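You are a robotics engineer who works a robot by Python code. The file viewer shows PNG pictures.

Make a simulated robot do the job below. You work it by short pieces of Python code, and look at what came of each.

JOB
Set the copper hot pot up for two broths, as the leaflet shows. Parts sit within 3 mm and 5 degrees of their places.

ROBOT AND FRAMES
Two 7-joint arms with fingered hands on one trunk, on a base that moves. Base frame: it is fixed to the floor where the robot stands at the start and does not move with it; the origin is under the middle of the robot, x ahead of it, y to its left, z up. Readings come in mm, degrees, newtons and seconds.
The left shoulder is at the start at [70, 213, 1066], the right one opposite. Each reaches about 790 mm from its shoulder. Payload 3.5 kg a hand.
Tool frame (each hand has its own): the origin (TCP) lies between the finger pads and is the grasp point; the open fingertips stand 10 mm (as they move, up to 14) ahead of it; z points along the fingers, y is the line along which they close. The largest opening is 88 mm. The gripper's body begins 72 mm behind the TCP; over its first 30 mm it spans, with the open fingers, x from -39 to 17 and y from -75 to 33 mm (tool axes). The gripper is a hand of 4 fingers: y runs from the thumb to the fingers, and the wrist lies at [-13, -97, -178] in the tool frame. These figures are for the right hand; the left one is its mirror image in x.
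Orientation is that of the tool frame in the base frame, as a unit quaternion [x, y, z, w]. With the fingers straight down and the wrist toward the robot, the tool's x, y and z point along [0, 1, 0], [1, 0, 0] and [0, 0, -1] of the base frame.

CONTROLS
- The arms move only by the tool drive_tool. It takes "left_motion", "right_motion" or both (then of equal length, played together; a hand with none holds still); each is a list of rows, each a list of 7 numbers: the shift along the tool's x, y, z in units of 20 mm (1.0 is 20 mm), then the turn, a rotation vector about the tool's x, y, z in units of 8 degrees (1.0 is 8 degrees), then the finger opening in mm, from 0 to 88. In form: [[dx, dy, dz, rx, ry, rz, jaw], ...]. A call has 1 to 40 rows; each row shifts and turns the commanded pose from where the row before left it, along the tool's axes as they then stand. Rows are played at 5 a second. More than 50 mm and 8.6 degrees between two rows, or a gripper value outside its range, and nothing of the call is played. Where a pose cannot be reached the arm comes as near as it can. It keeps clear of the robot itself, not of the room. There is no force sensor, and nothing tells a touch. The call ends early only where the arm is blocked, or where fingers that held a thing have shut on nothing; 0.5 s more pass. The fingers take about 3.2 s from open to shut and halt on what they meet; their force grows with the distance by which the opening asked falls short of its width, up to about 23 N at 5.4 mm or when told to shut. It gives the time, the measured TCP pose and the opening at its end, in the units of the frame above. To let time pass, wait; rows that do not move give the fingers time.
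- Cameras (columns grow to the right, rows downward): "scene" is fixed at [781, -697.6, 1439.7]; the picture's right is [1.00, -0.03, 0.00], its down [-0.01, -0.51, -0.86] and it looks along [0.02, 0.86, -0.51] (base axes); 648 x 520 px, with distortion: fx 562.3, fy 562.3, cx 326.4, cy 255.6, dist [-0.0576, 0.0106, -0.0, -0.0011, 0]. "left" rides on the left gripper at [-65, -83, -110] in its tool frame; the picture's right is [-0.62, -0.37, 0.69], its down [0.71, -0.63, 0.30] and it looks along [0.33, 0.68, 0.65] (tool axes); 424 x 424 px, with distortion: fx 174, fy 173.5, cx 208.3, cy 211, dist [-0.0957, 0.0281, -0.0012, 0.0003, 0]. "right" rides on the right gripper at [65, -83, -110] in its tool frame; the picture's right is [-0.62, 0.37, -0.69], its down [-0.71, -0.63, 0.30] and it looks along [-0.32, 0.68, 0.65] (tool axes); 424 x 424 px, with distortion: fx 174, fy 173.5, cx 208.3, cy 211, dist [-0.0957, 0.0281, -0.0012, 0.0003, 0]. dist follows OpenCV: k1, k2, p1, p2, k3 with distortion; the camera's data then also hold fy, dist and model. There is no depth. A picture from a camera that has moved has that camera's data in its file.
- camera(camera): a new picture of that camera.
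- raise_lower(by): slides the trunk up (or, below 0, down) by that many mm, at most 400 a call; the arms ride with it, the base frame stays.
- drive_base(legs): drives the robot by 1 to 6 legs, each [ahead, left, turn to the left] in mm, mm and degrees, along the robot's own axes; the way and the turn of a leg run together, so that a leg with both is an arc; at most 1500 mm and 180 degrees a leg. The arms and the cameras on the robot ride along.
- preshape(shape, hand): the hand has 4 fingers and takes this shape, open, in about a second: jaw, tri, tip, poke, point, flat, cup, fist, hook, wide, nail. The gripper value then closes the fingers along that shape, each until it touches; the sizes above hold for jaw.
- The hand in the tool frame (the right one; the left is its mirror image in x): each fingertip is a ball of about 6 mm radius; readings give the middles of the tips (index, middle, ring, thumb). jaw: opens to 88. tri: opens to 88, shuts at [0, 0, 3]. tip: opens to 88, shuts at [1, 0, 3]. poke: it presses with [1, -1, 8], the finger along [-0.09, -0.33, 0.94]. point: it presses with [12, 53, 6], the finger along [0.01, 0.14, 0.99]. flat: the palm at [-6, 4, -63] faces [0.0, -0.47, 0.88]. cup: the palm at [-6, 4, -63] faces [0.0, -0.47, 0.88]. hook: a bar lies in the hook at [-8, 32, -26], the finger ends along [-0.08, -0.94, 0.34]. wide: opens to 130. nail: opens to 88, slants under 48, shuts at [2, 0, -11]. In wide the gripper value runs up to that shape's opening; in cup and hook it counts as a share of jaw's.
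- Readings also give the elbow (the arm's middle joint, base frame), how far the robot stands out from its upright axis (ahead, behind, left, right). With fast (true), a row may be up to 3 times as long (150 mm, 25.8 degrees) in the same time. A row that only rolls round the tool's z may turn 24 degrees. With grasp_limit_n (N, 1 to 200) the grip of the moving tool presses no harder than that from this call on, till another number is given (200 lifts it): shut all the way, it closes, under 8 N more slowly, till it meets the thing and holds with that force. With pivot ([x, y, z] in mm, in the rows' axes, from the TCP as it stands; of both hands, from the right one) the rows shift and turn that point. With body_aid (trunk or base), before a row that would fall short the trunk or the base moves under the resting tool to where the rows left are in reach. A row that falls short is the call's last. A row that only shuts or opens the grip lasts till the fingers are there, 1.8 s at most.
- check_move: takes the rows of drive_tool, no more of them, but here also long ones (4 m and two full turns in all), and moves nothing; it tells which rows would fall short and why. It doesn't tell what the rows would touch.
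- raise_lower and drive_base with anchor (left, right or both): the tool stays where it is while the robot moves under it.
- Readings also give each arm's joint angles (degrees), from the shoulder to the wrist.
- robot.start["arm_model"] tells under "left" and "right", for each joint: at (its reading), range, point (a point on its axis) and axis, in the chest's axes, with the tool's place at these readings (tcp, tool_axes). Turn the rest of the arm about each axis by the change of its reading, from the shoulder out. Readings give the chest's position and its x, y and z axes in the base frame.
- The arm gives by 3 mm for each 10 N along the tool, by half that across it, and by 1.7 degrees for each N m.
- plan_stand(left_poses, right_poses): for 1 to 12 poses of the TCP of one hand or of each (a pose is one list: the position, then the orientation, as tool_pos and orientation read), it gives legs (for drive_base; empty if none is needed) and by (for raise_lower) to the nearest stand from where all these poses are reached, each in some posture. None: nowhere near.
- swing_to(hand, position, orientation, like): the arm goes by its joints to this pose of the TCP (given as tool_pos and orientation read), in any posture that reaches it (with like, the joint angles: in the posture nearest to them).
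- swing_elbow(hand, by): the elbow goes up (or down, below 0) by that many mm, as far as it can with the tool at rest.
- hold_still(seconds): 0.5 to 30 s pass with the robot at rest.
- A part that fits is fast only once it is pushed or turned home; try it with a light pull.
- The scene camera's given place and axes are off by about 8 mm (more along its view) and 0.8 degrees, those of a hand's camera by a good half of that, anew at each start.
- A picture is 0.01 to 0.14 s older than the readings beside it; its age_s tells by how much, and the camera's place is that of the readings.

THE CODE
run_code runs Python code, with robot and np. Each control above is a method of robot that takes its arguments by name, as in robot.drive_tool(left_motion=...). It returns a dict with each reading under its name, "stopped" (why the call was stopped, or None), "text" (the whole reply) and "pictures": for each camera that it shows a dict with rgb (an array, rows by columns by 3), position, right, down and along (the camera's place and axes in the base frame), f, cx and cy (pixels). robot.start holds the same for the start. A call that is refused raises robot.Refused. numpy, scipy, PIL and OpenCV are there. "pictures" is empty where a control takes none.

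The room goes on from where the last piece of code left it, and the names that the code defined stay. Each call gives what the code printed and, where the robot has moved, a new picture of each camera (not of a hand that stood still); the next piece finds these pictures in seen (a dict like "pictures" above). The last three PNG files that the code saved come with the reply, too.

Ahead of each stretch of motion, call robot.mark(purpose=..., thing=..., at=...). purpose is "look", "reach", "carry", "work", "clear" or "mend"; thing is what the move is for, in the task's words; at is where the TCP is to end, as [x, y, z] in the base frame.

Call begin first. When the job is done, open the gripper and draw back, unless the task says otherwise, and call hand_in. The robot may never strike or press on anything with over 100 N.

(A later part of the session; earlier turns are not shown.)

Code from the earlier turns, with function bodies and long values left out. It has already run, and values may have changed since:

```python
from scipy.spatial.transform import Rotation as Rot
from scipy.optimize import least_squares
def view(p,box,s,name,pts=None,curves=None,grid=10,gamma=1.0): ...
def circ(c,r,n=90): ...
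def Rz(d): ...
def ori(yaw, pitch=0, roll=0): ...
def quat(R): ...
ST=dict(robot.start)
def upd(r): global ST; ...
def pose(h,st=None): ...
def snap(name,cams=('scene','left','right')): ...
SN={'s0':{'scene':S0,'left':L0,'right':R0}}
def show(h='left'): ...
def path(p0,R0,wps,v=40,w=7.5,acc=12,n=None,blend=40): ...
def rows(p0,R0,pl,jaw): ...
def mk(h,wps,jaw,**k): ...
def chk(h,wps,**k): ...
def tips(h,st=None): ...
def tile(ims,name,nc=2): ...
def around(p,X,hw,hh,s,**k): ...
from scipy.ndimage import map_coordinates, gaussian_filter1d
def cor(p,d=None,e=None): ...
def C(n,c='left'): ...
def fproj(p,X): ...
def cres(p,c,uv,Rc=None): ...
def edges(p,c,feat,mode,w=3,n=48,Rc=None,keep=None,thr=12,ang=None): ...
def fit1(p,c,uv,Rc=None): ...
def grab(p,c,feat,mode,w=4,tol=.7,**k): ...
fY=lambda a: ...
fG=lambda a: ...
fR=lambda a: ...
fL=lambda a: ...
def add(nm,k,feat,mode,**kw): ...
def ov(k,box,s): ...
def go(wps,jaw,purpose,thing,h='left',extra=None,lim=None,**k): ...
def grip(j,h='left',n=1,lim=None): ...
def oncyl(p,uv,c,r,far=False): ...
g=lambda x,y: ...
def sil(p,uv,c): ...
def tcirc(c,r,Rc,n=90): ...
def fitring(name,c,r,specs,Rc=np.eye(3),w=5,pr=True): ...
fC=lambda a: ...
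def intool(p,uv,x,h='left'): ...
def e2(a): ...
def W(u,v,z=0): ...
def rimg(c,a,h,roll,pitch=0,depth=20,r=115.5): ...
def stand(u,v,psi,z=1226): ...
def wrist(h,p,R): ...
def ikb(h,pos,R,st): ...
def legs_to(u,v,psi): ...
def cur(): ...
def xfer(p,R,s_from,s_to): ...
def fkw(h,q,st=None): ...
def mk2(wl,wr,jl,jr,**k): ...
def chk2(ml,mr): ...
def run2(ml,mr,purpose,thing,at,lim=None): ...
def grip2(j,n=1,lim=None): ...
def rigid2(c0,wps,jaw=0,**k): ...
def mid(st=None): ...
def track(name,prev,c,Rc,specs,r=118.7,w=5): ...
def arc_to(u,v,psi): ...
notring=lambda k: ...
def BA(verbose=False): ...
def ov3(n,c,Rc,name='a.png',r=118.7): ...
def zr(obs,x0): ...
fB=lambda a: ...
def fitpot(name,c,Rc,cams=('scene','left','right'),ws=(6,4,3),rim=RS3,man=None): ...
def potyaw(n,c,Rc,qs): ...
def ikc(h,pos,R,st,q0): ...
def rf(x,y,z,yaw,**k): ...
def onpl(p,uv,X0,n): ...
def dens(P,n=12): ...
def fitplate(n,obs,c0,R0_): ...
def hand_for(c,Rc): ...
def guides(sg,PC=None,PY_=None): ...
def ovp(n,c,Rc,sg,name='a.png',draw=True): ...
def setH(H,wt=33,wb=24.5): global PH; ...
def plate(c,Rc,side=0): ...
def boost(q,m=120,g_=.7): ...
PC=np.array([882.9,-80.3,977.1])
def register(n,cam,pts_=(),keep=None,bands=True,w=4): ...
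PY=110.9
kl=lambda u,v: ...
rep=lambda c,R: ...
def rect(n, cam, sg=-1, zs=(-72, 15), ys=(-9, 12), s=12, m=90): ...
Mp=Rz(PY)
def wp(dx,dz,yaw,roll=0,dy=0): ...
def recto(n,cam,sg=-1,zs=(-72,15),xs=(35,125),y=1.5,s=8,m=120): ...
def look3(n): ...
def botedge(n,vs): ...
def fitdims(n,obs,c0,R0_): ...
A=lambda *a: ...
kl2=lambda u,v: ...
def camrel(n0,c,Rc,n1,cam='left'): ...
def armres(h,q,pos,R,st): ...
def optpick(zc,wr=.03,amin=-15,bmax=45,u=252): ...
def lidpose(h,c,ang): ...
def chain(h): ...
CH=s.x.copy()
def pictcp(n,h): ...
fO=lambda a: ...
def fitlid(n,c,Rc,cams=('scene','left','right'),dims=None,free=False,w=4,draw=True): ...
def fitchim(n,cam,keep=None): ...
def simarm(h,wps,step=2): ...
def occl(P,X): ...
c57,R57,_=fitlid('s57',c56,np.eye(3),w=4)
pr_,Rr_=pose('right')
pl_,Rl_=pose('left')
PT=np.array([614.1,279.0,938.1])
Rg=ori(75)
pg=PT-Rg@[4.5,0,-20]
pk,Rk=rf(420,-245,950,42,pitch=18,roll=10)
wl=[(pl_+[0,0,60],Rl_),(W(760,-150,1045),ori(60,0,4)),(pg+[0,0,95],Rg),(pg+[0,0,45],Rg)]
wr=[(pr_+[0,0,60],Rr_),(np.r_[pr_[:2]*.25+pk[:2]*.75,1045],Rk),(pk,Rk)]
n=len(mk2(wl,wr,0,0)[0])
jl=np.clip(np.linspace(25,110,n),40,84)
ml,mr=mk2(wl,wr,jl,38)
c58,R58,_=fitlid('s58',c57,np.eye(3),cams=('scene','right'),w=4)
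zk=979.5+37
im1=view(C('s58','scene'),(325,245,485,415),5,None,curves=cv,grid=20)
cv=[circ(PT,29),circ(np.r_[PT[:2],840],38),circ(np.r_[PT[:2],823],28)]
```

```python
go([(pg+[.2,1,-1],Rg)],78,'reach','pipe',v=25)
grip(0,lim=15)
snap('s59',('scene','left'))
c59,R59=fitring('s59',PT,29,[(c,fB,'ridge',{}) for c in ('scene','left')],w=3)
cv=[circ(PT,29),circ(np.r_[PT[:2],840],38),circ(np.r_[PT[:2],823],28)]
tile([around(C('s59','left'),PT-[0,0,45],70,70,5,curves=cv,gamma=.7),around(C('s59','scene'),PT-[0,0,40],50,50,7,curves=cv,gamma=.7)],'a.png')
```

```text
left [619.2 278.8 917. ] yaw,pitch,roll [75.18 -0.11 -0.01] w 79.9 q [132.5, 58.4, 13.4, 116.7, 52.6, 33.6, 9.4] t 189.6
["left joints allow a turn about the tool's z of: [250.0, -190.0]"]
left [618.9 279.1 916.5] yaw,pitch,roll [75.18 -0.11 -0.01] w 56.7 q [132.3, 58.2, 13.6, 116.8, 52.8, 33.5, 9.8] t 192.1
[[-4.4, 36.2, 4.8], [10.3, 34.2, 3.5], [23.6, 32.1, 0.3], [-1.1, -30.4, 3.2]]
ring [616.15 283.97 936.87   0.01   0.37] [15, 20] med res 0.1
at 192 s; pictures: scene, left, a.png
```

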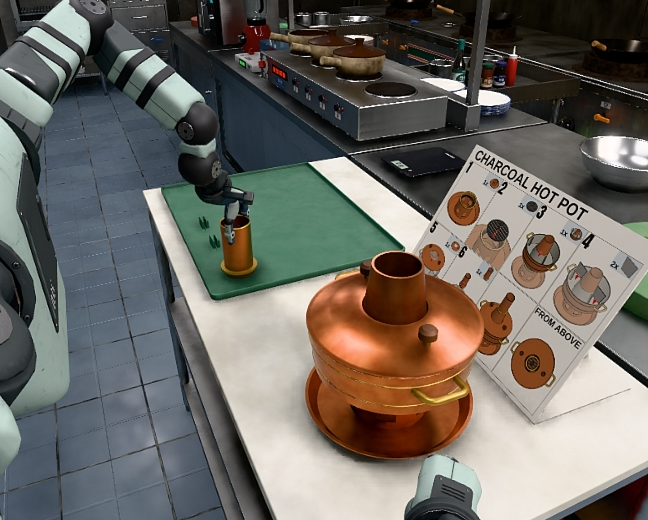

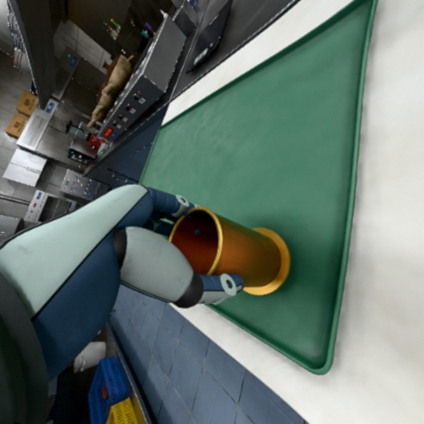

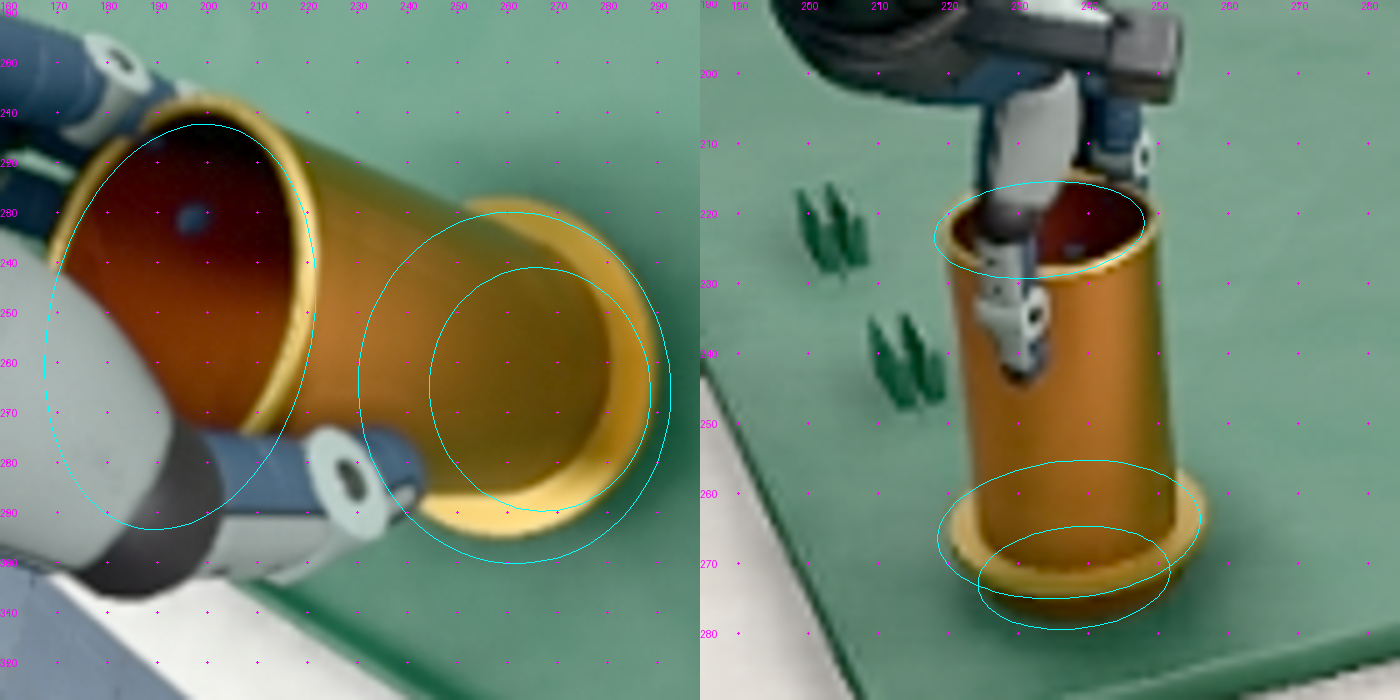

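```python
p,R=pose('left'); Rp=ori(35); pp=np.r_[CH[:2],1062.8+100]-Rp@[4.5,4,-20]
m=mk('left',[(p+[3,-3,45],R)],0,v=20,acc=6)
robot.mark(purpose='carry',thing='pipe',at=[float(round(a,1)) for a in pp]); upd(robot.drive_tool(left_motion=m)); show('left'); print(ST['left_fingertips'])
snap('s60')
fBr=lambda a:a[...,0]*.5+a[...,1]*.5-a[...,2]
def fitpipe(n,c,Rc,cams=('scene','left'),free=False,w=4,draw=True,ft=lambda a:a[...,0]-a[...,2]):
    x=np.r_[c,Rot.align_vectors([Rc[:,2]],[[0,0,1]])[0].as_rotvec(degrees=True)[:2],PD]; x00=x.copy()
    RR=lambda x:Rot.from_rotvec([x[3],x[4],0],degrees=True).as_matrix()
    cc=lambda x,k:np.r_[x[:3],x[5]] if k==0 else np.r_[x[:3]-RR(x)[:,2]*x[7],x[6]]
    for ww in (w,w,3):
        ob=[]
        for cam in cams:
            p_=C(n,cam); d=p_['position']-x[:3]; a=np.degrees(np.arctan2(d[1],d[0])); sc=1 if cam=='left' else .7
            ob+=[(p_,0,edges(p_,cc(x,0),fB,'ridge',ww*sc,Rc=RR(x),n=60)),(p_,1,edges(p_,cc(x,1),ft,'down',ww*sc,Rc=RR(x),ang=a+np.r_[np.linspace(-115,-60,12),np.linspace(60,115,12),np.linspace(-55,55,12) if cam=='left' else []]))]
        ob=[o for o in ob if len(o[2])]
        s=least_squares(lambda x:np.concatenate([cres(p,cc(x,k),uv,RR(x)) for p,k,uv in ob]+[(x-x00)*np.r_[[.01]*5,[.01 if free else 30]*3]]),x,loss='cauchy',f_scale=.5); x=s.x
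    print('pipe',x.round(2),[len(o[2]) for o in ob],np.median(np.abs(s.fun[:-8])).round(2),'bottom',(x[:3]-RR(x)[:,2]*115).round(1))
    if draw:
        cv=[cc(x,k)[:3]+(circ([0,0,0],cc(x,k)[3]))@RR(x).T for k in (0,1)]+[x[:3]+circ([0,0,-115],28)@RR(x).T]
        tile([around(C(n,cam),x[:3]-[0,0,60],*{'left':(70,70,5),'scene':(70,70,5),'right':(44,44,8)}[cam],curves=cv,gamma=.7) for cam in SN[n]],'a.png',2)
    return x[:3],RR(x),x[5:]
PD=np.array([29,38,98.])
_,_,d1=fitpipe('s48',PT,np.eye(3),('scene','right'),free=True,draw=False)
_,_,d2=fitpipe('s58',PT+[.5,2,0],np.eye(3),free=True,draw=False)
_,_,d3=fitpipe('s59',c59,np.eye(3),free=True,draw=False)
PD=(d1+d2+d3)/3
c60,R60,_=fitpipe('s60',c59+[3,-3,45],np.eye(3),w=5)
```

```text
left [622.1 277.2 963.4] yaw,pitch,roll [75.18 -0.11 -0.01] w 55.8 q [142.6, 58.7, 13.6, 120.3, 60.7, 28.5, 10.9] t 193.8
[[-5.7, 35.4, 5.3], [9.6, 34.7, 4.0], [23.6, 32.1, 0.3], [1.1, -29.9, 3.1]]
pipe [614.12 278.8  938.27   0.05   0.03  29.07  37.28  97.61] [42, 24, 39, 24] 0.09 bottom [614.1 278.9 823.3]
pipe [615.16 280.9  937.23   0.52   0.56  28.74  37.89  99.05] [29, 24, 38, 35] 0.11 bottom [614.  282.  822.2]
pipe [616.85 283.05 937.68   0.39   0.45  28.39  37.39  98.  ] [20, 24, 27, 33] 0.11 bottom [615.9 283.8 822.7]
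pipe [618.29 281.64 983.4   -0.4   -0.96  28.73  37.52  98.22] [19, 24, 29, 36] 0.17 bottom [620.2 280.8 868.4]
at 194 s; pictures: scene, left, a.png
```

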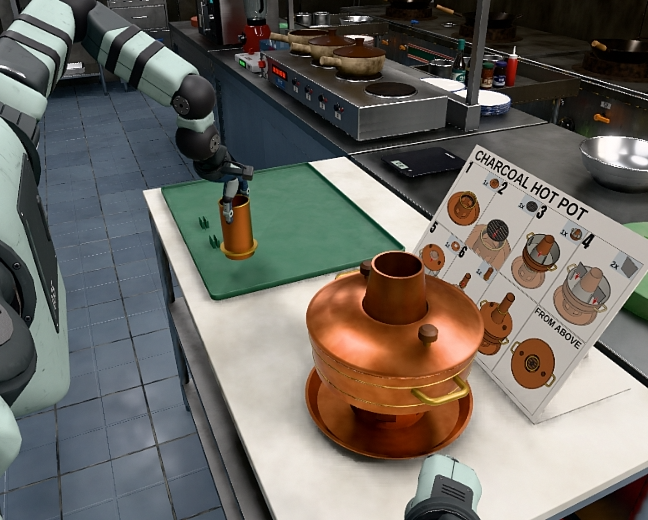

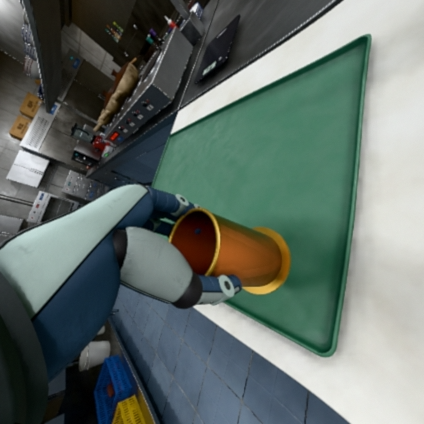

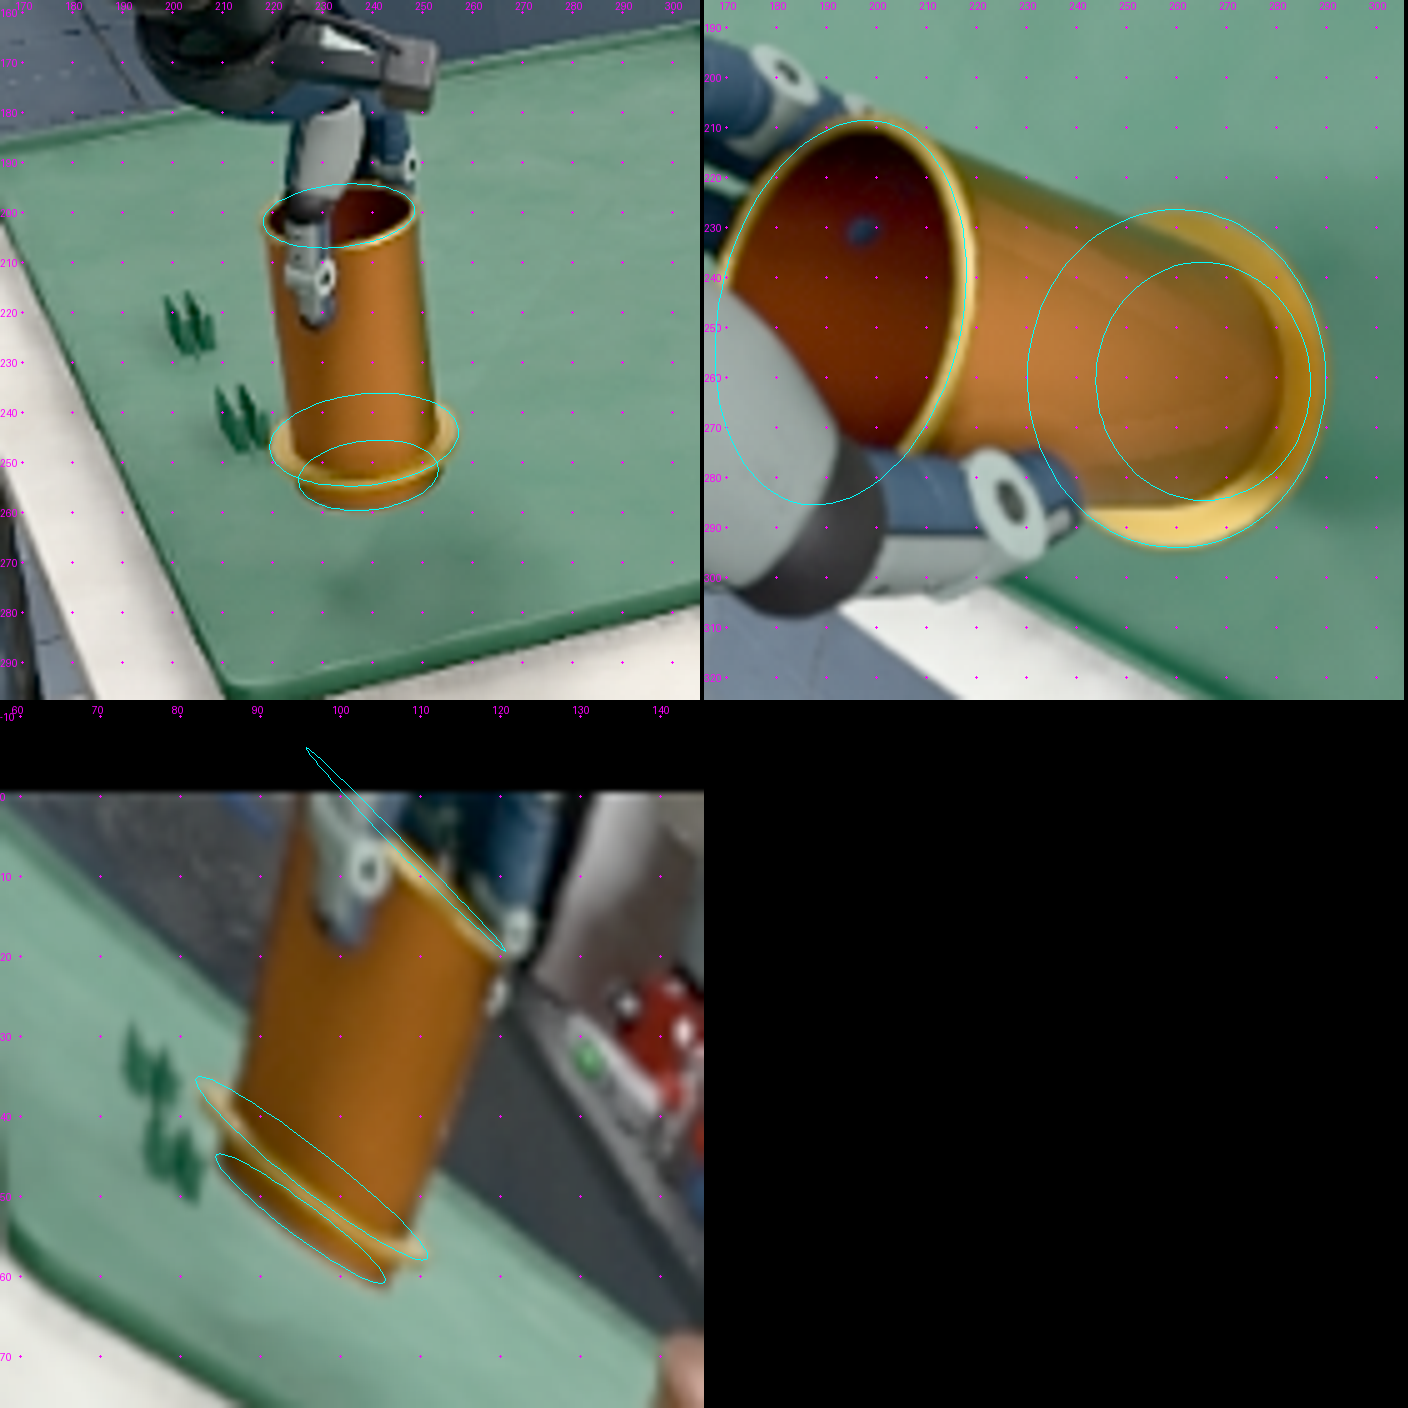

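```python
p,R=pose('left'); M=Rz(-40)@R60.T; ch=np.r_[CH[:2],1062.8+115+11]; ph=ch+M@(p-c60); Rh=M@R
w_=[(W(785,-145,1125),Rz(-20)@R),(W(788,-320,1198),Rz(4)@Rh),(ph+[0,0,22],Rh),(ph,Rh)]
pp_=np.array([a for a,b in path(p,R,w_,v=34,acc=8,blend=70)]); print(np.c_[np.linalg.norm(pp_[:,:2]-CH[:2],axis=1),pp_[:,2]-95].round().tolist())
go(w_,0,'carry','pipe',v=34,acc=8,blend=70)
snap('s61')
c61,R61,_=fitpipe('s61',ch,np.eye(3),w=5); print(CH)
```

```text
[[440.0, 871.0], [431.0, 879.0], [418.0, 892.0], [398.0, 910.0], [375.0, 932.0], [352.0, 954.0], [330.0, 977.0], [307.0, 998.0], [283.0, 1018.0], [257.0, 1035.0], [228.0, 1051.0], [197.0, 1064.0], [166.0, 1077.0], [134.0, 1089.0], [102.0, 1097.0], [70.0, 1100.0], [36.0, 1098.0], [9.0, 1097.0], [5.0, 1089.0], [6.0, 1078.0], [6.0, 1074.0]]
left [ 880.9  -87.  1166.1] yaw,pitch,roll [35.23  0.09  1.08] w 55.1 q [143.9, -2.8, 55.8, 92.9, 63.0, -16.5, 12.6] t 199.2
["left joints allow a turn about the tool's z of: [170.0, -20.0]"]
pipe [ 881.83  -82.09 1188.78   -0.73   -0.35   28.73   37.52   98.22] [43, 19, 32, 12] 0.2 bottom [ 882.5  -83.5 1073.8]
[ 882.52008072  -80.57767813 1062.76335421   30.55568111   33.93088079]
at 199 s; pictures: scene, left, a.png
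```

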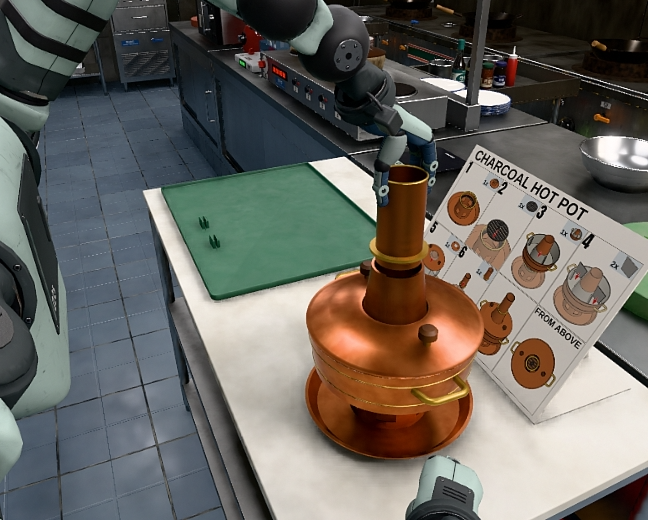

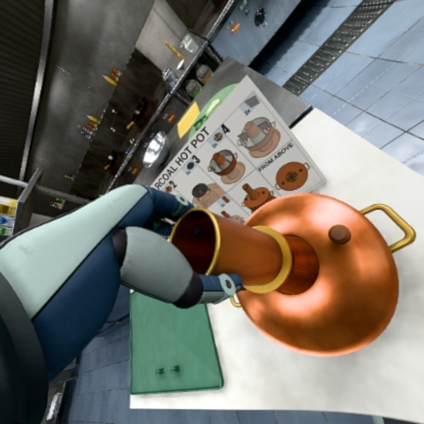

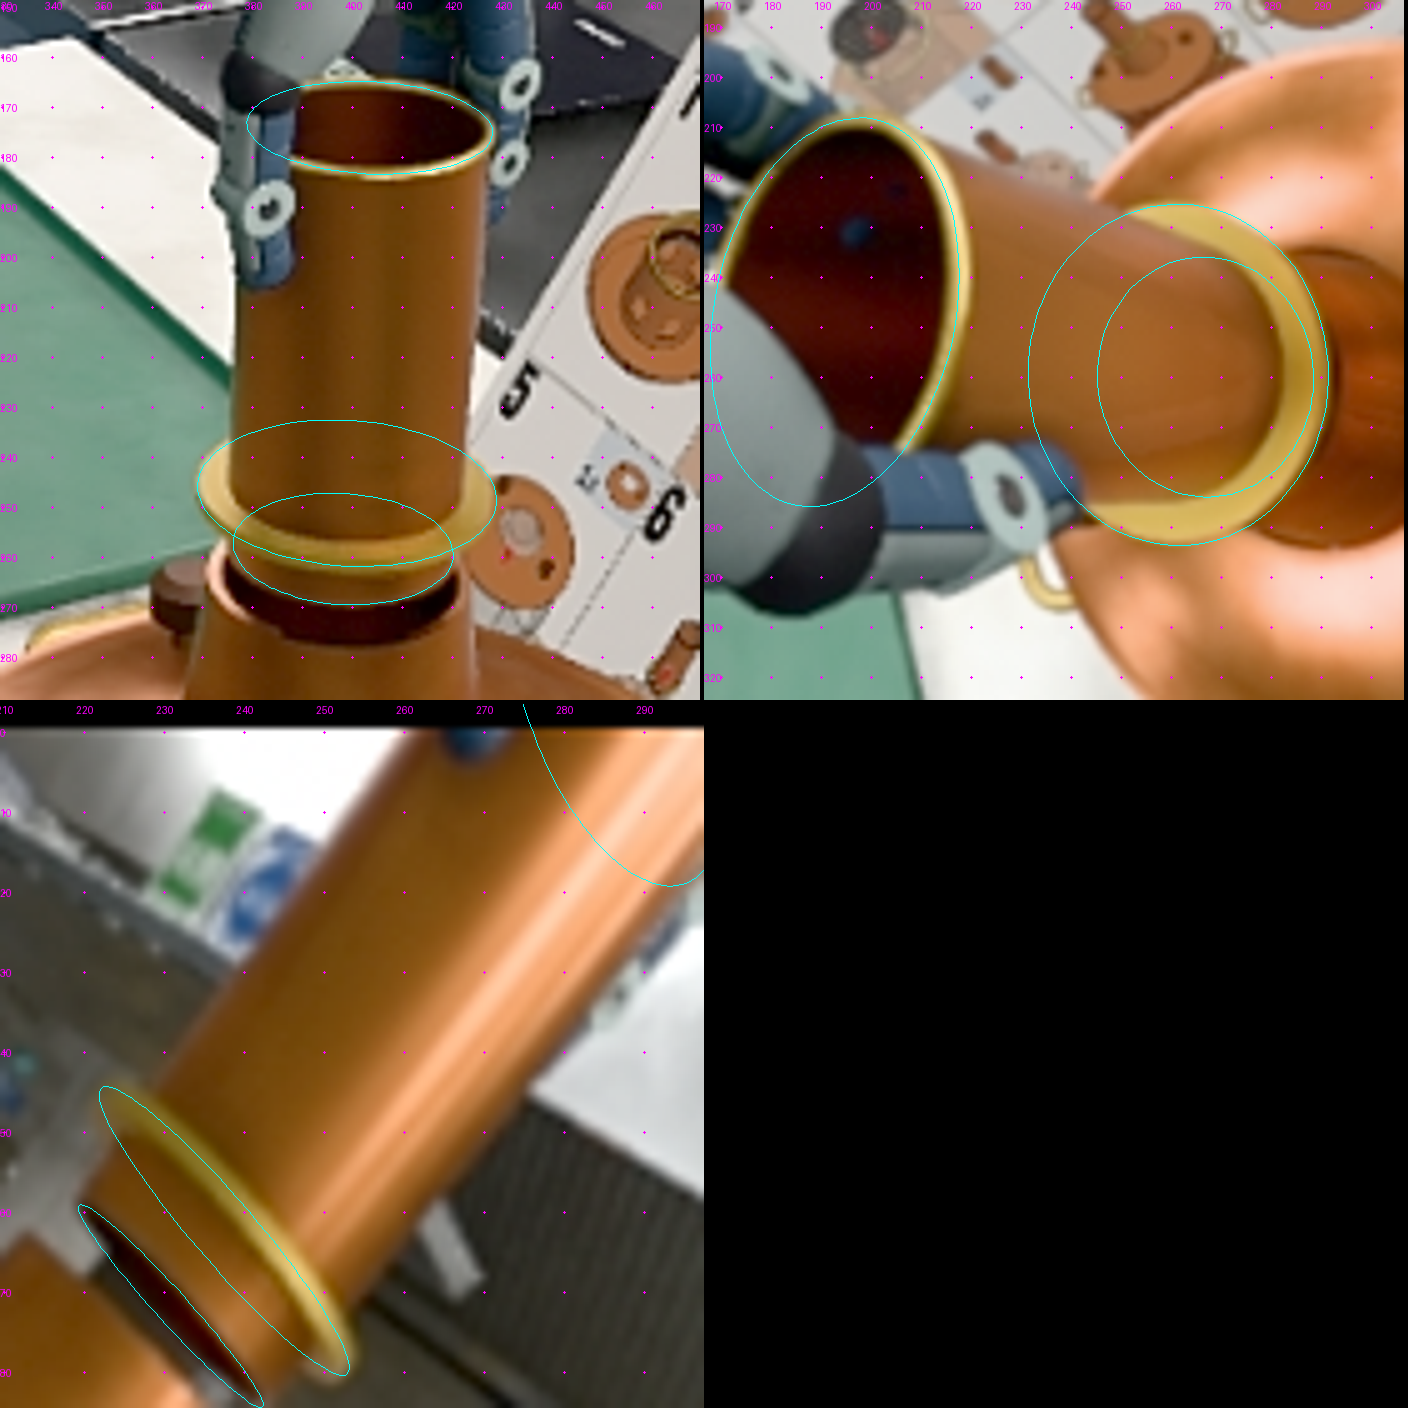

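```python
def ovpipe(n,c,Rc,name='a.png'):
    cv=[c+circ([0,0,-115],28.3)@Rc.T,c+circ([0,0,-98.2],37.5)@Rc.T,circ(CH[:3],CH[3]),circ(CH[:3],CH[4])]
    tile([around(C(n,cam),CH[:3]+[0,0,8],*{'left':(44,44,8),'scene':(35,35,10),'right':(29,29,12)}[cam],curves=cv,gamma=.7) for cam in SN[n]]+[around(C(n,'scene'),CH[:3]+[0,0,8],35,35,10,gamma=.7)],name,2)
ovpipe('s61',c61,R61)
cl,Rl,_=fitlid('s61',np.r_[CH[:2],979.5],np.eye(3),cams=('left',),draw=False)
fitlid('s61',np.r_[CH[:2],979.5],np.eye(3),cams=('left','scene'),draw=False)
fitpipe('s61',c61,R61,cams=('left',),draw=False)
p_=C('s61','scene')
# mouth (near inner edge) and spigot (near bottom edge) in the scene camera
uv=edges(p_,CH[:4],fL,'up',2.5,ang=np.linspace(185,340,25),thr=6); s=least_squares(lambda x:cres(p_,np.r_[x,CH[2:4]],uv),CH[:2],loss='cauchy',f_scale=.3); print('mouth',s.x.round(2),len(uv))
b=c61-R61[:,2]*115; uv=edges(p_,np.r_[b,28.3],fL,'down',2.5,ang=np.linspace(185,340,25),thr=6); s=least_squares(lambda x:cres(p_,np.r_[x[:2],b[2],x[2]],uv),np.r_[b[:2],28.3],loss='cauchy',f_scale=.3); print('spigot',s.x.round(2),len(uv))
```

```text
lid [883.47 -79.54 978.25   0.23  -0.93 121.1   44.19  19.12] [52, 6] 0.21
lid [883.44 -79.52 978.41   0.43  -0.24 121.1   44.2   19.12] [52, 6, 34, 13] 0.31
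pipe [ 882.3   -81.57 1188.11   -0.87   -0.17   28.73   37.52   98.22] [31, 12] 0.14 bottom [ 882.6  -83.3 1073.1]
mouth [882.83 -80.45] 25
spigot [882.16 -81.89  30.17] 23
at 199 s; pictures: a.png
```

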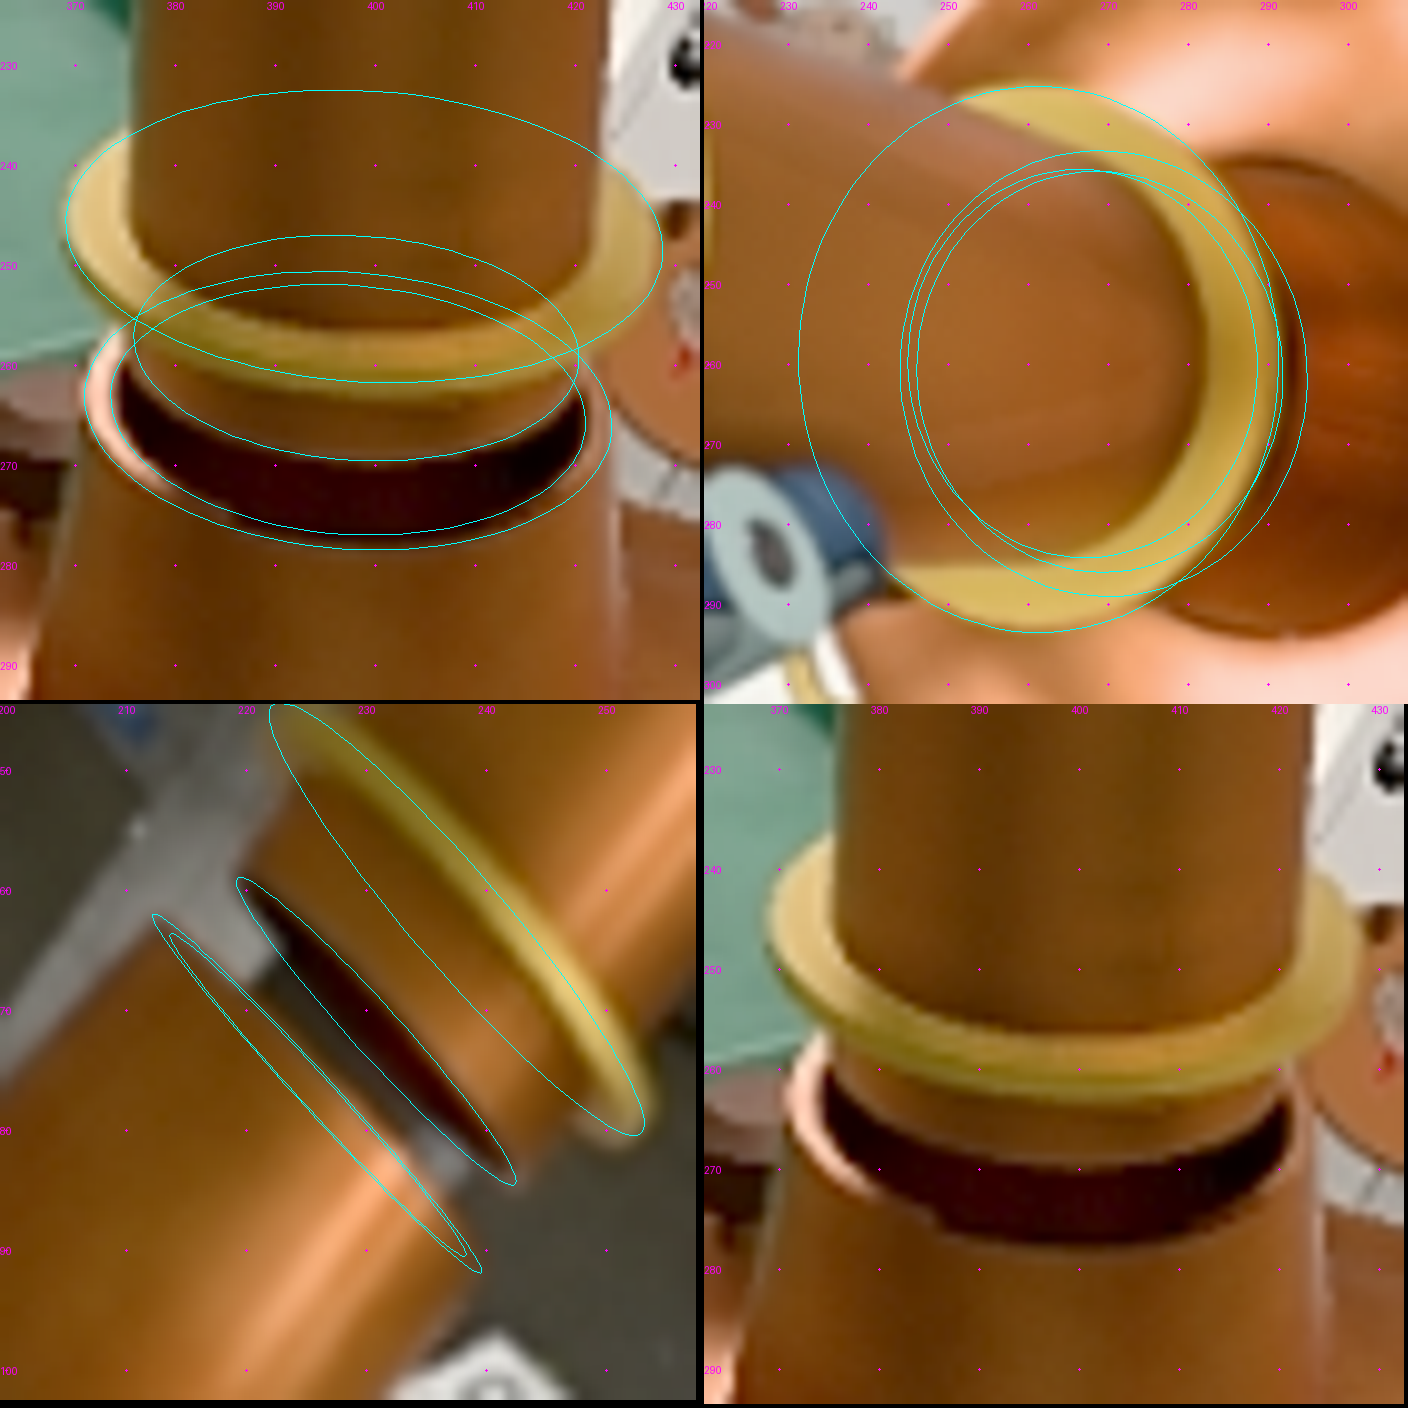

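```python
def zprof(n,cam,cxy,r,zs,angs):
    p_=C(n,cam); X=np.array([[np.r_[cxy+r*e2(a)[:2],z] for a in angs] for z in zs]); uv=fproj(p_,X.reshape(-1,3))
    return np.stack([map_coordinates(p_['rgb'][...,k].astype(float),[uv[:,1],uv[:,0]],order=1).reshape(len(zs),-1).mean(1) for k in range(3)],1)
zs=np.arange(1058,1098,1.)
a=zprof('s61','right',CH[:2],31,zs,np.linspace(245,285,15))
print(np.c_[zs,a].round().astype(int).tolist())
def rprof(n,cam,c,rs,angs):
    p_=C(n,cam); X=np.array([[c+r*e2(a) for a in angs] for r in rs]); uv=fproj(p_,X.reshape(-1,3))
    return np.stack([map_coordinates(p_['rgb'][...,k].astype(float),[uv[:,1],uv[:,0]],order=1).reshape(len(rs),-1).mean(1) for k in range(3)],1)
rs=np.arange(26,39,.5); print(np.c_[rs,rprof('s61','left',CH[:3],rs,np.linspace(240,268,12)).round()].tolist())
print(C('s61','right')['position'],C('s61','left')['position'])
fitpipe('s61',c61,R61,cams=('scene',),draw=False)
for n in ('s47','s58','s61'):
    rs=np.arange(16,39,1); print(n,rprof(n,'scene',CH[:3],rs,np.linspace(245,277,12))[:,0].round().tolist())
```

```text
[[1058, 166, 90, 36], [1059, 167, 91, 37], [1060, 167, 92, 40], [1061, 164, 93, 44], [1062, 153, 90, 46], [1063, 127, 76, 40], [1064, 89, 53, 26], [1065, 59, 36, 17], [1066, 45, 31, 19], [1067, 40, 30, 22], [1068, 36, 26, 20], [1069, 30, 16, 12], [1070, 24, 7, 4], [1071, 23, 2, 1], [1072, 26, 1, 0], [1073, 38, 7, 0], [1074, 64, 27, 6], [1075, 95, 50, 17], [1076, 115, 63, 22], [1077, 122, 66, 20], [1078, 123, 65, 17], [1079, 123, 64, 15], [1080, 122, 63, 14], [1081, 120, 62, 13], [1082, 117, 60, 12], [1083, 114, 58, 11], [1084, 109, 55, 9], [1085, 104, 52, 8], [1086, 99, 49, 6], [1087, 93, 47, 4], [1088, 87, 46, 2], [1089, 93, 55, 3], [1090, 122, 88, 21], [1091, 156, 122, 45], [1092, 172, 137, 53], [1093, 173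, 135, 51], [1094, 161, 117, 40], [1095, 140, 90, 23], [1096, 128, 72, 15], [1097, 129, 69, 16]]
[[26.0, 170.0, 117.0, 29.0], [26.5, 171.0, 119.0, 31.0], [27.0, 171.0, 119.0, 32.0], [27.5, 169.0, 116.0, 32.0], [28.0, 160.0, 110.0, 29.0], [28.5, 150.0, 101.0, 25.0], [29.0, 138.0, 91.0, 21.0], [29.5, 125.0, 80.0, 18.0], [30.0, 107.0, 64.0, 11.0], [30.5, 86.0, 45.0, 4.0], [31.0, 70.0, 29.0, 0.0], [31.5, 62.0, 20.0, 0.0], [32.0, 61.0, 16.0, 0.0], [32.5, 69.0, 19.0, 0.0], [33.0, 78.0, 24.0, 1.0], [33.5, 87.0, 27.0, 2.0], [34.0, 94.0, 30.0, 3.0], [34.5, 98.0, 30.0, 3.0], [35.0, 101.0, 30.0, 2.0], [35.5, 103.0, 31.0, 1.0], [36.0, 103.0, 30.0, 1.0], [36.5, 104.0, 30.0, 1.0], [37.0, 104.0, 30.0, 1.0], [37.5, 104.0, 31.0, 1.0], [38.0, 104.0, 31.0, 1.0], [38.5, 104.0, 31.0, 1.0]]
[ 784.77510976 -450.04174725 1035.84531774] [ 858.96849296 -183.66934114 1270.05371985]
pipe [ 881.96  -79.85 1187.88   -0.59   -0.42   28.73   37.52   98.22] [42, 19] 0.1 bottom [ 882.8  -81.  1072.9]
s47 [27.0, 27.0, 27.0, 27.0, 27.0, 27.0, 26.0, 26.0, 26.0, 26.0, 25.0, 32.0, 45.0, 78.0, 129.0, 168.0, 162.0, 141.0, 109.0, 83.0, 74.0, 73.0, 74.0]
s58 [29.0, 29.0, 29.0, 29.0, 29.0, 28.0, 28.0, 28.0, 28.0, 27.0, 26.0, 34.0, 47.0, 82.0, 135.0, 176.0, 169.0, 145.0, 112.0, 83.0, 74.0, 73.0, 74.0]
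s61 [29.0, 23.0, 23.0, 23.0, 23.0, 24.0, 24.0, 24.0, 24.0, 24.0, 23.0, 23.0, 22.0, 21.0, 19.0, 21.0, 32.0, 45.0, 57.0, 66.0, 69.0, 70.0, 70.0]
at 199 s; pictures: none, as the robot has not moved
```

```python
p,R=pose('left'); b=c61-R61[:,2]*115; M=Rot.from_rotvec([.85,.35,0],degrees=True).as_matrix()
m=mk('left',[(b+M@(p-b)+[.4,2.9,-8],M@R)],0,v=10,acc=4)
robot.mark(purpose='carry',thing='pipe',at=[float(round(a,1)) for a in p+[1,1.5,-26]]); upd(robot.drive_tool(left_motion=m)); show('left')
snap('s62')
c62,R62,_=fitpipe('s62',c61+[1,1.3,-8],np.eye(3),w=4,draw=False); fitpipe('s62',c62,R62,cams=('left',),draw=False)
fitlid('s62',np.r_[CH[:2],979.5],np.eye(3),cams=('left',),draw=False)
ovpipe('s62',c62,R62)
zs=np.arange(1060,1090,1.); print(np.c_[zs,zprof('s62','right',CH[:2],31,zs,np.linspace(245,285,15))[:,:2]].round().astype(int).tolist())
rs=np.arange(6,39,1)
for n in ('s61','s62'): print(n,np.c_[rs,rprof(n,'scene',CH[:3],rs,np.linspace(255,267,12))[:,0]].round().astype(int).tolist())
```

```text
left [ 883.3  -84.7 1158.7] yaw,pitch,roll [35.22  0.43  1.9 ] w 55.1 q [143.2, -3.5, 55.1, 93.1, 62.9, -15.5, 12.9] t 200.1
pipe [ 882.97  -83.4  1182.45    0.04   -0.31   28.73   37.52   98.22] [42, 18, 30, 13] 0.35 bottom [ 883.6  -83.3 1067.5]
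pipe [ 884.66  -81.32 1179.61   -0.18    0.08   28.73   37.52   98.22] [31, 14] 0.16 bottom [ 884.5  -81.7 1064.6]
lid [884.39 -81.15 977.27  -0.17  -1.25 121.1   44.19  19.12] [53, 6] 0.24
[[1060, 161, 88], [1061, 159, 89], [1062, 150, 86], [1063, 124, 69], [1064, 85, 39], [1065, 60, 19], [1066, 67, 27], [1067, 89, 46], [1068, 103, 56], [1069, 108, 57], [1070, 108, 55], [1071, 107, 54], [1072, 106, 54], [1073, 104, 52], [1074, 101, 51], [1075, 97, 48], [1076, 93, 46], [1077, 89, 43], [1078, 84, 41], [1079, 79, 39], [1080, 80, 44], [1081, 99, 66], [1082, 129, 98], [1083, 150, 118], [1084, 155, 121], [1085, 147, 109], [1086, 127, 85], [1087, 111, 64], [1088, 108, 56], [1089, 111, 57]]
s61 [[6, 70], [7, 70], [8, 71], [9, 71], [10, 71], [11, 72], [12, 73], [13, 60], [14, 46], [15, 35], [16, 28], [17, 23], [18, 22], [19, 22], [20, 22], [21, 22], [22, 23], [23, 22], [24, 22], [25, 22], [26, 22], [27, 21], [28, 20], [29, 19], [30, 18], [31, 20], [32, 33], [33, 47], [34, 59], [35, 69], [36, 73], [37, 73], [38, 73]]
s62 [[6, 109], [7, 100], [8, 89], [9, 76], [10, 68], [11, 69], [12, 70], [13, 71], [14, 71], [15, 72], [16, 72], [17, 72], [18, 72], [19, 73], [20, 72], [21, 71], [22, 63], [23, 45], [24, 29], [25, 24], [26, 19], [27, 18], [28, 17], [29, 16], [30, 16], [31, 20], [32, 33], [33, 48], [34, 59], [35, 68], [36, 73], [37, 73], [38, 74]]
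at 200 s; pictures: scene, left, a.png
```

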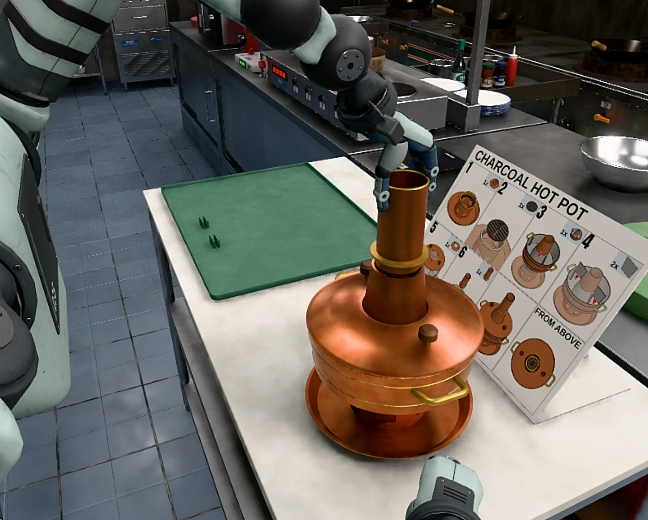

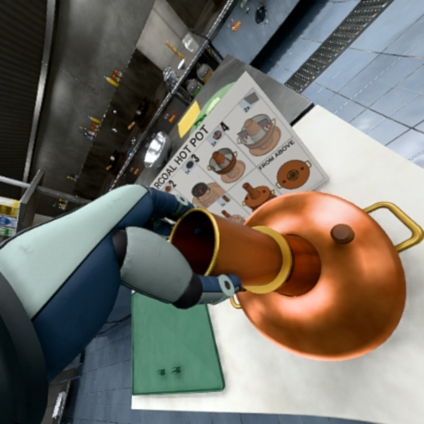

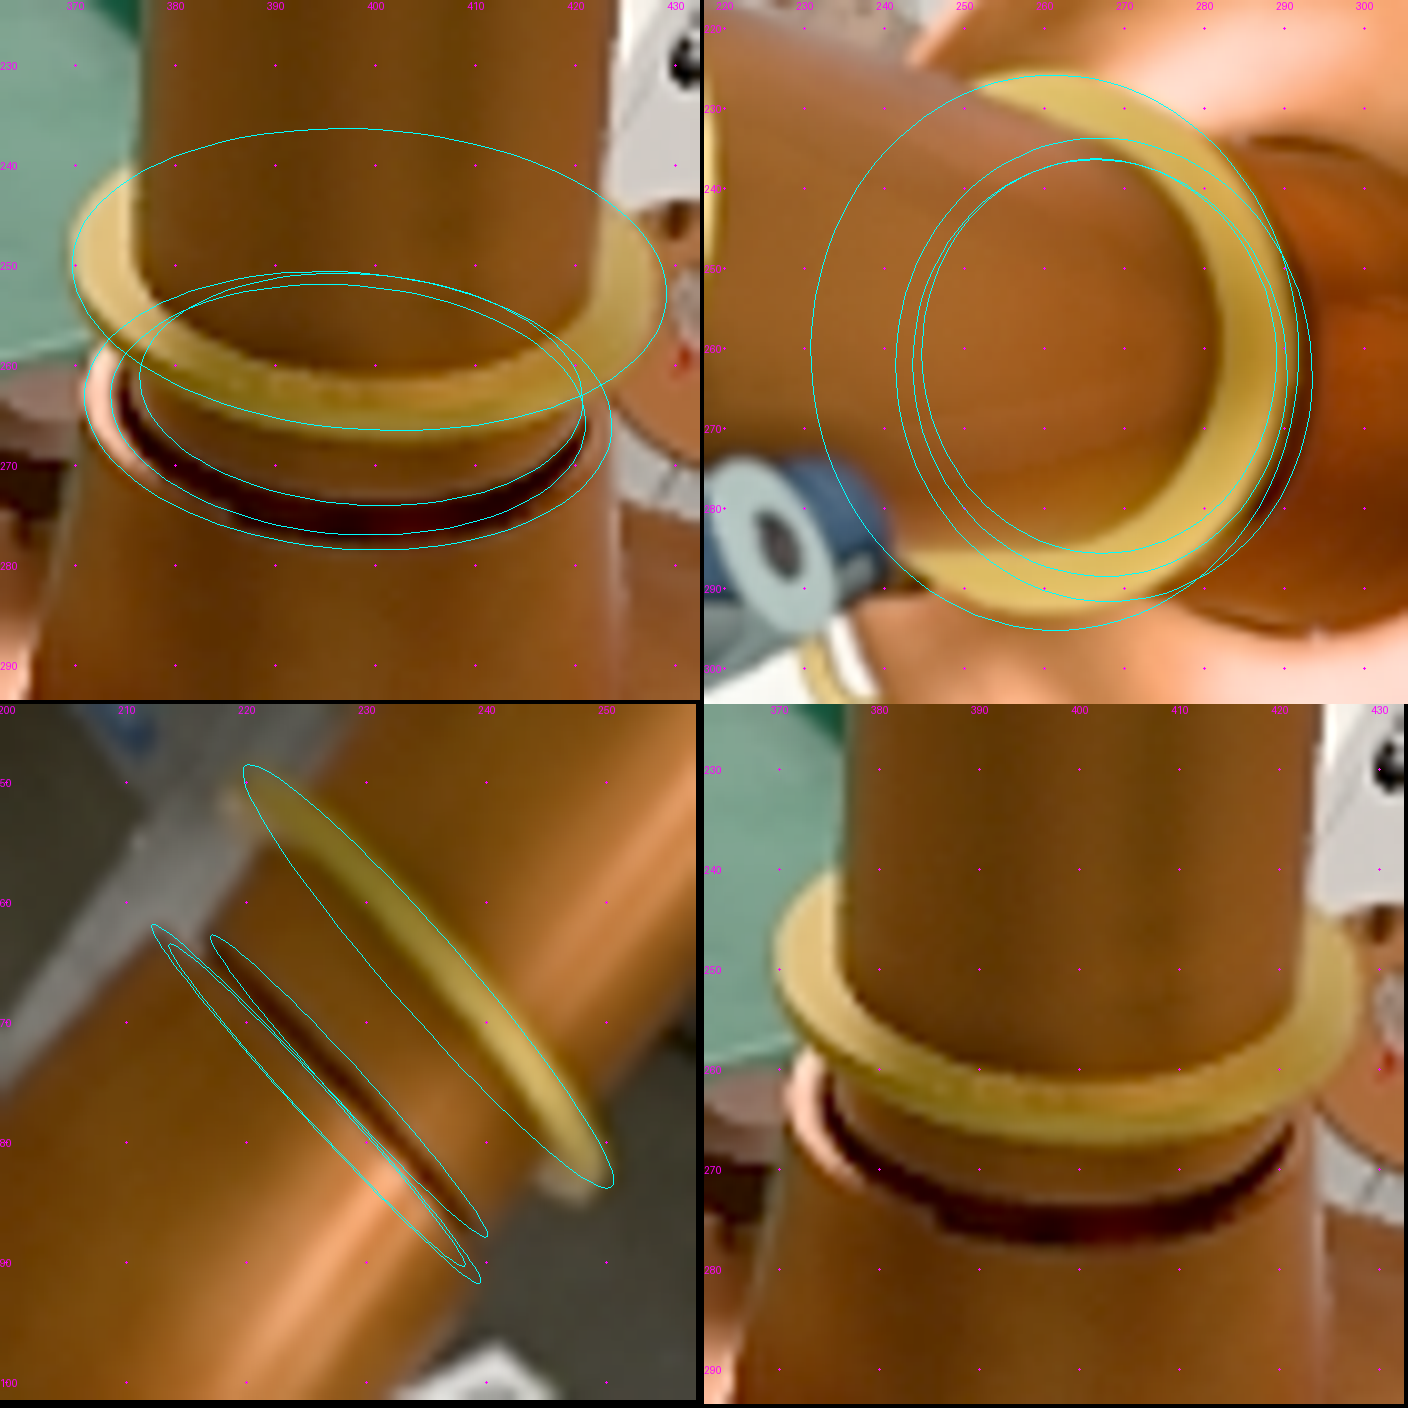

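```python
p,R=pose('left')
go([(p+[-.5,-.3,-3],R),(p+[-.5,-.3,-17.5],R)],0,'carry','pipe',v=5,acc=3)
snap('s63')
c63,R63,_=fitpipe('s63',np.r_[CH[:2],1163],np.eye(3),w=4,draw=False); fitpipe('s63',c63,R63,cams=('scene',),draw=False)
ovpipe('s63',c63,R63)
zs=np.arange(1056,1080,1.); print(np.c_[zs,zprof('s63','right',CH[:2],34,zs,np.linspace(245,285,15))[:,:2]].round().astype(int).tolist()); print(ST['left_fingertips'])
```

```text
left [ 882.3  -85.1 1140.7] yaw,pitch,roll [35.22  0.43  1.9 ] w 55.1 q [141.6, -3.6, 54.7, 94.7, 62.2, -13.2, 14.7] t 201.6
["left joints allow a turn about the tool's z of: [170.0, -20.0]"]
pipe [ 881.94  -82.48 1164.97    0.42   -0.49   28.73   37.52   98.22] [41, 16, 29, 8] 0.2 bottom [ 882.9  -81.6 1050. ]
pipe [ 883.13  -77.14 1162.67   -0.02   -0.27   28.73   37.52   98.22] [43, 16] 0.06 bottom [ 883.7  -77.2 1047.7]
[[1056, 150, 80], [1057, 149, 79], [1058, 147, 77], [1059, 145, 76], [1060, 142, 75], [1061, 138, 75], [1062, 129, 71], [1063, 119, 69], [1064, 123, 81], [1065, 139, 103], [1066, 149, 115], [1067, 147, 112], [1068, 132, 95], [1069, 112, 71], [1070, 100, 55], [1071, 100, 51], [1072, 104, 52], [1073, 107, 54], [1074, 110, 56], [1075, 112, 57], [1076, 114, 58], [1077, 116, 59], [1078, 118, 60], [1079, 119, 61]]
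[[-4.2, 35.2, 4.1], [9.0, 34.5, 3.2], [23.6, 32.1, 0.3], [-0.4, -30.2, 3.6]]
at 202 s; pictures: scene, left, a.png
```

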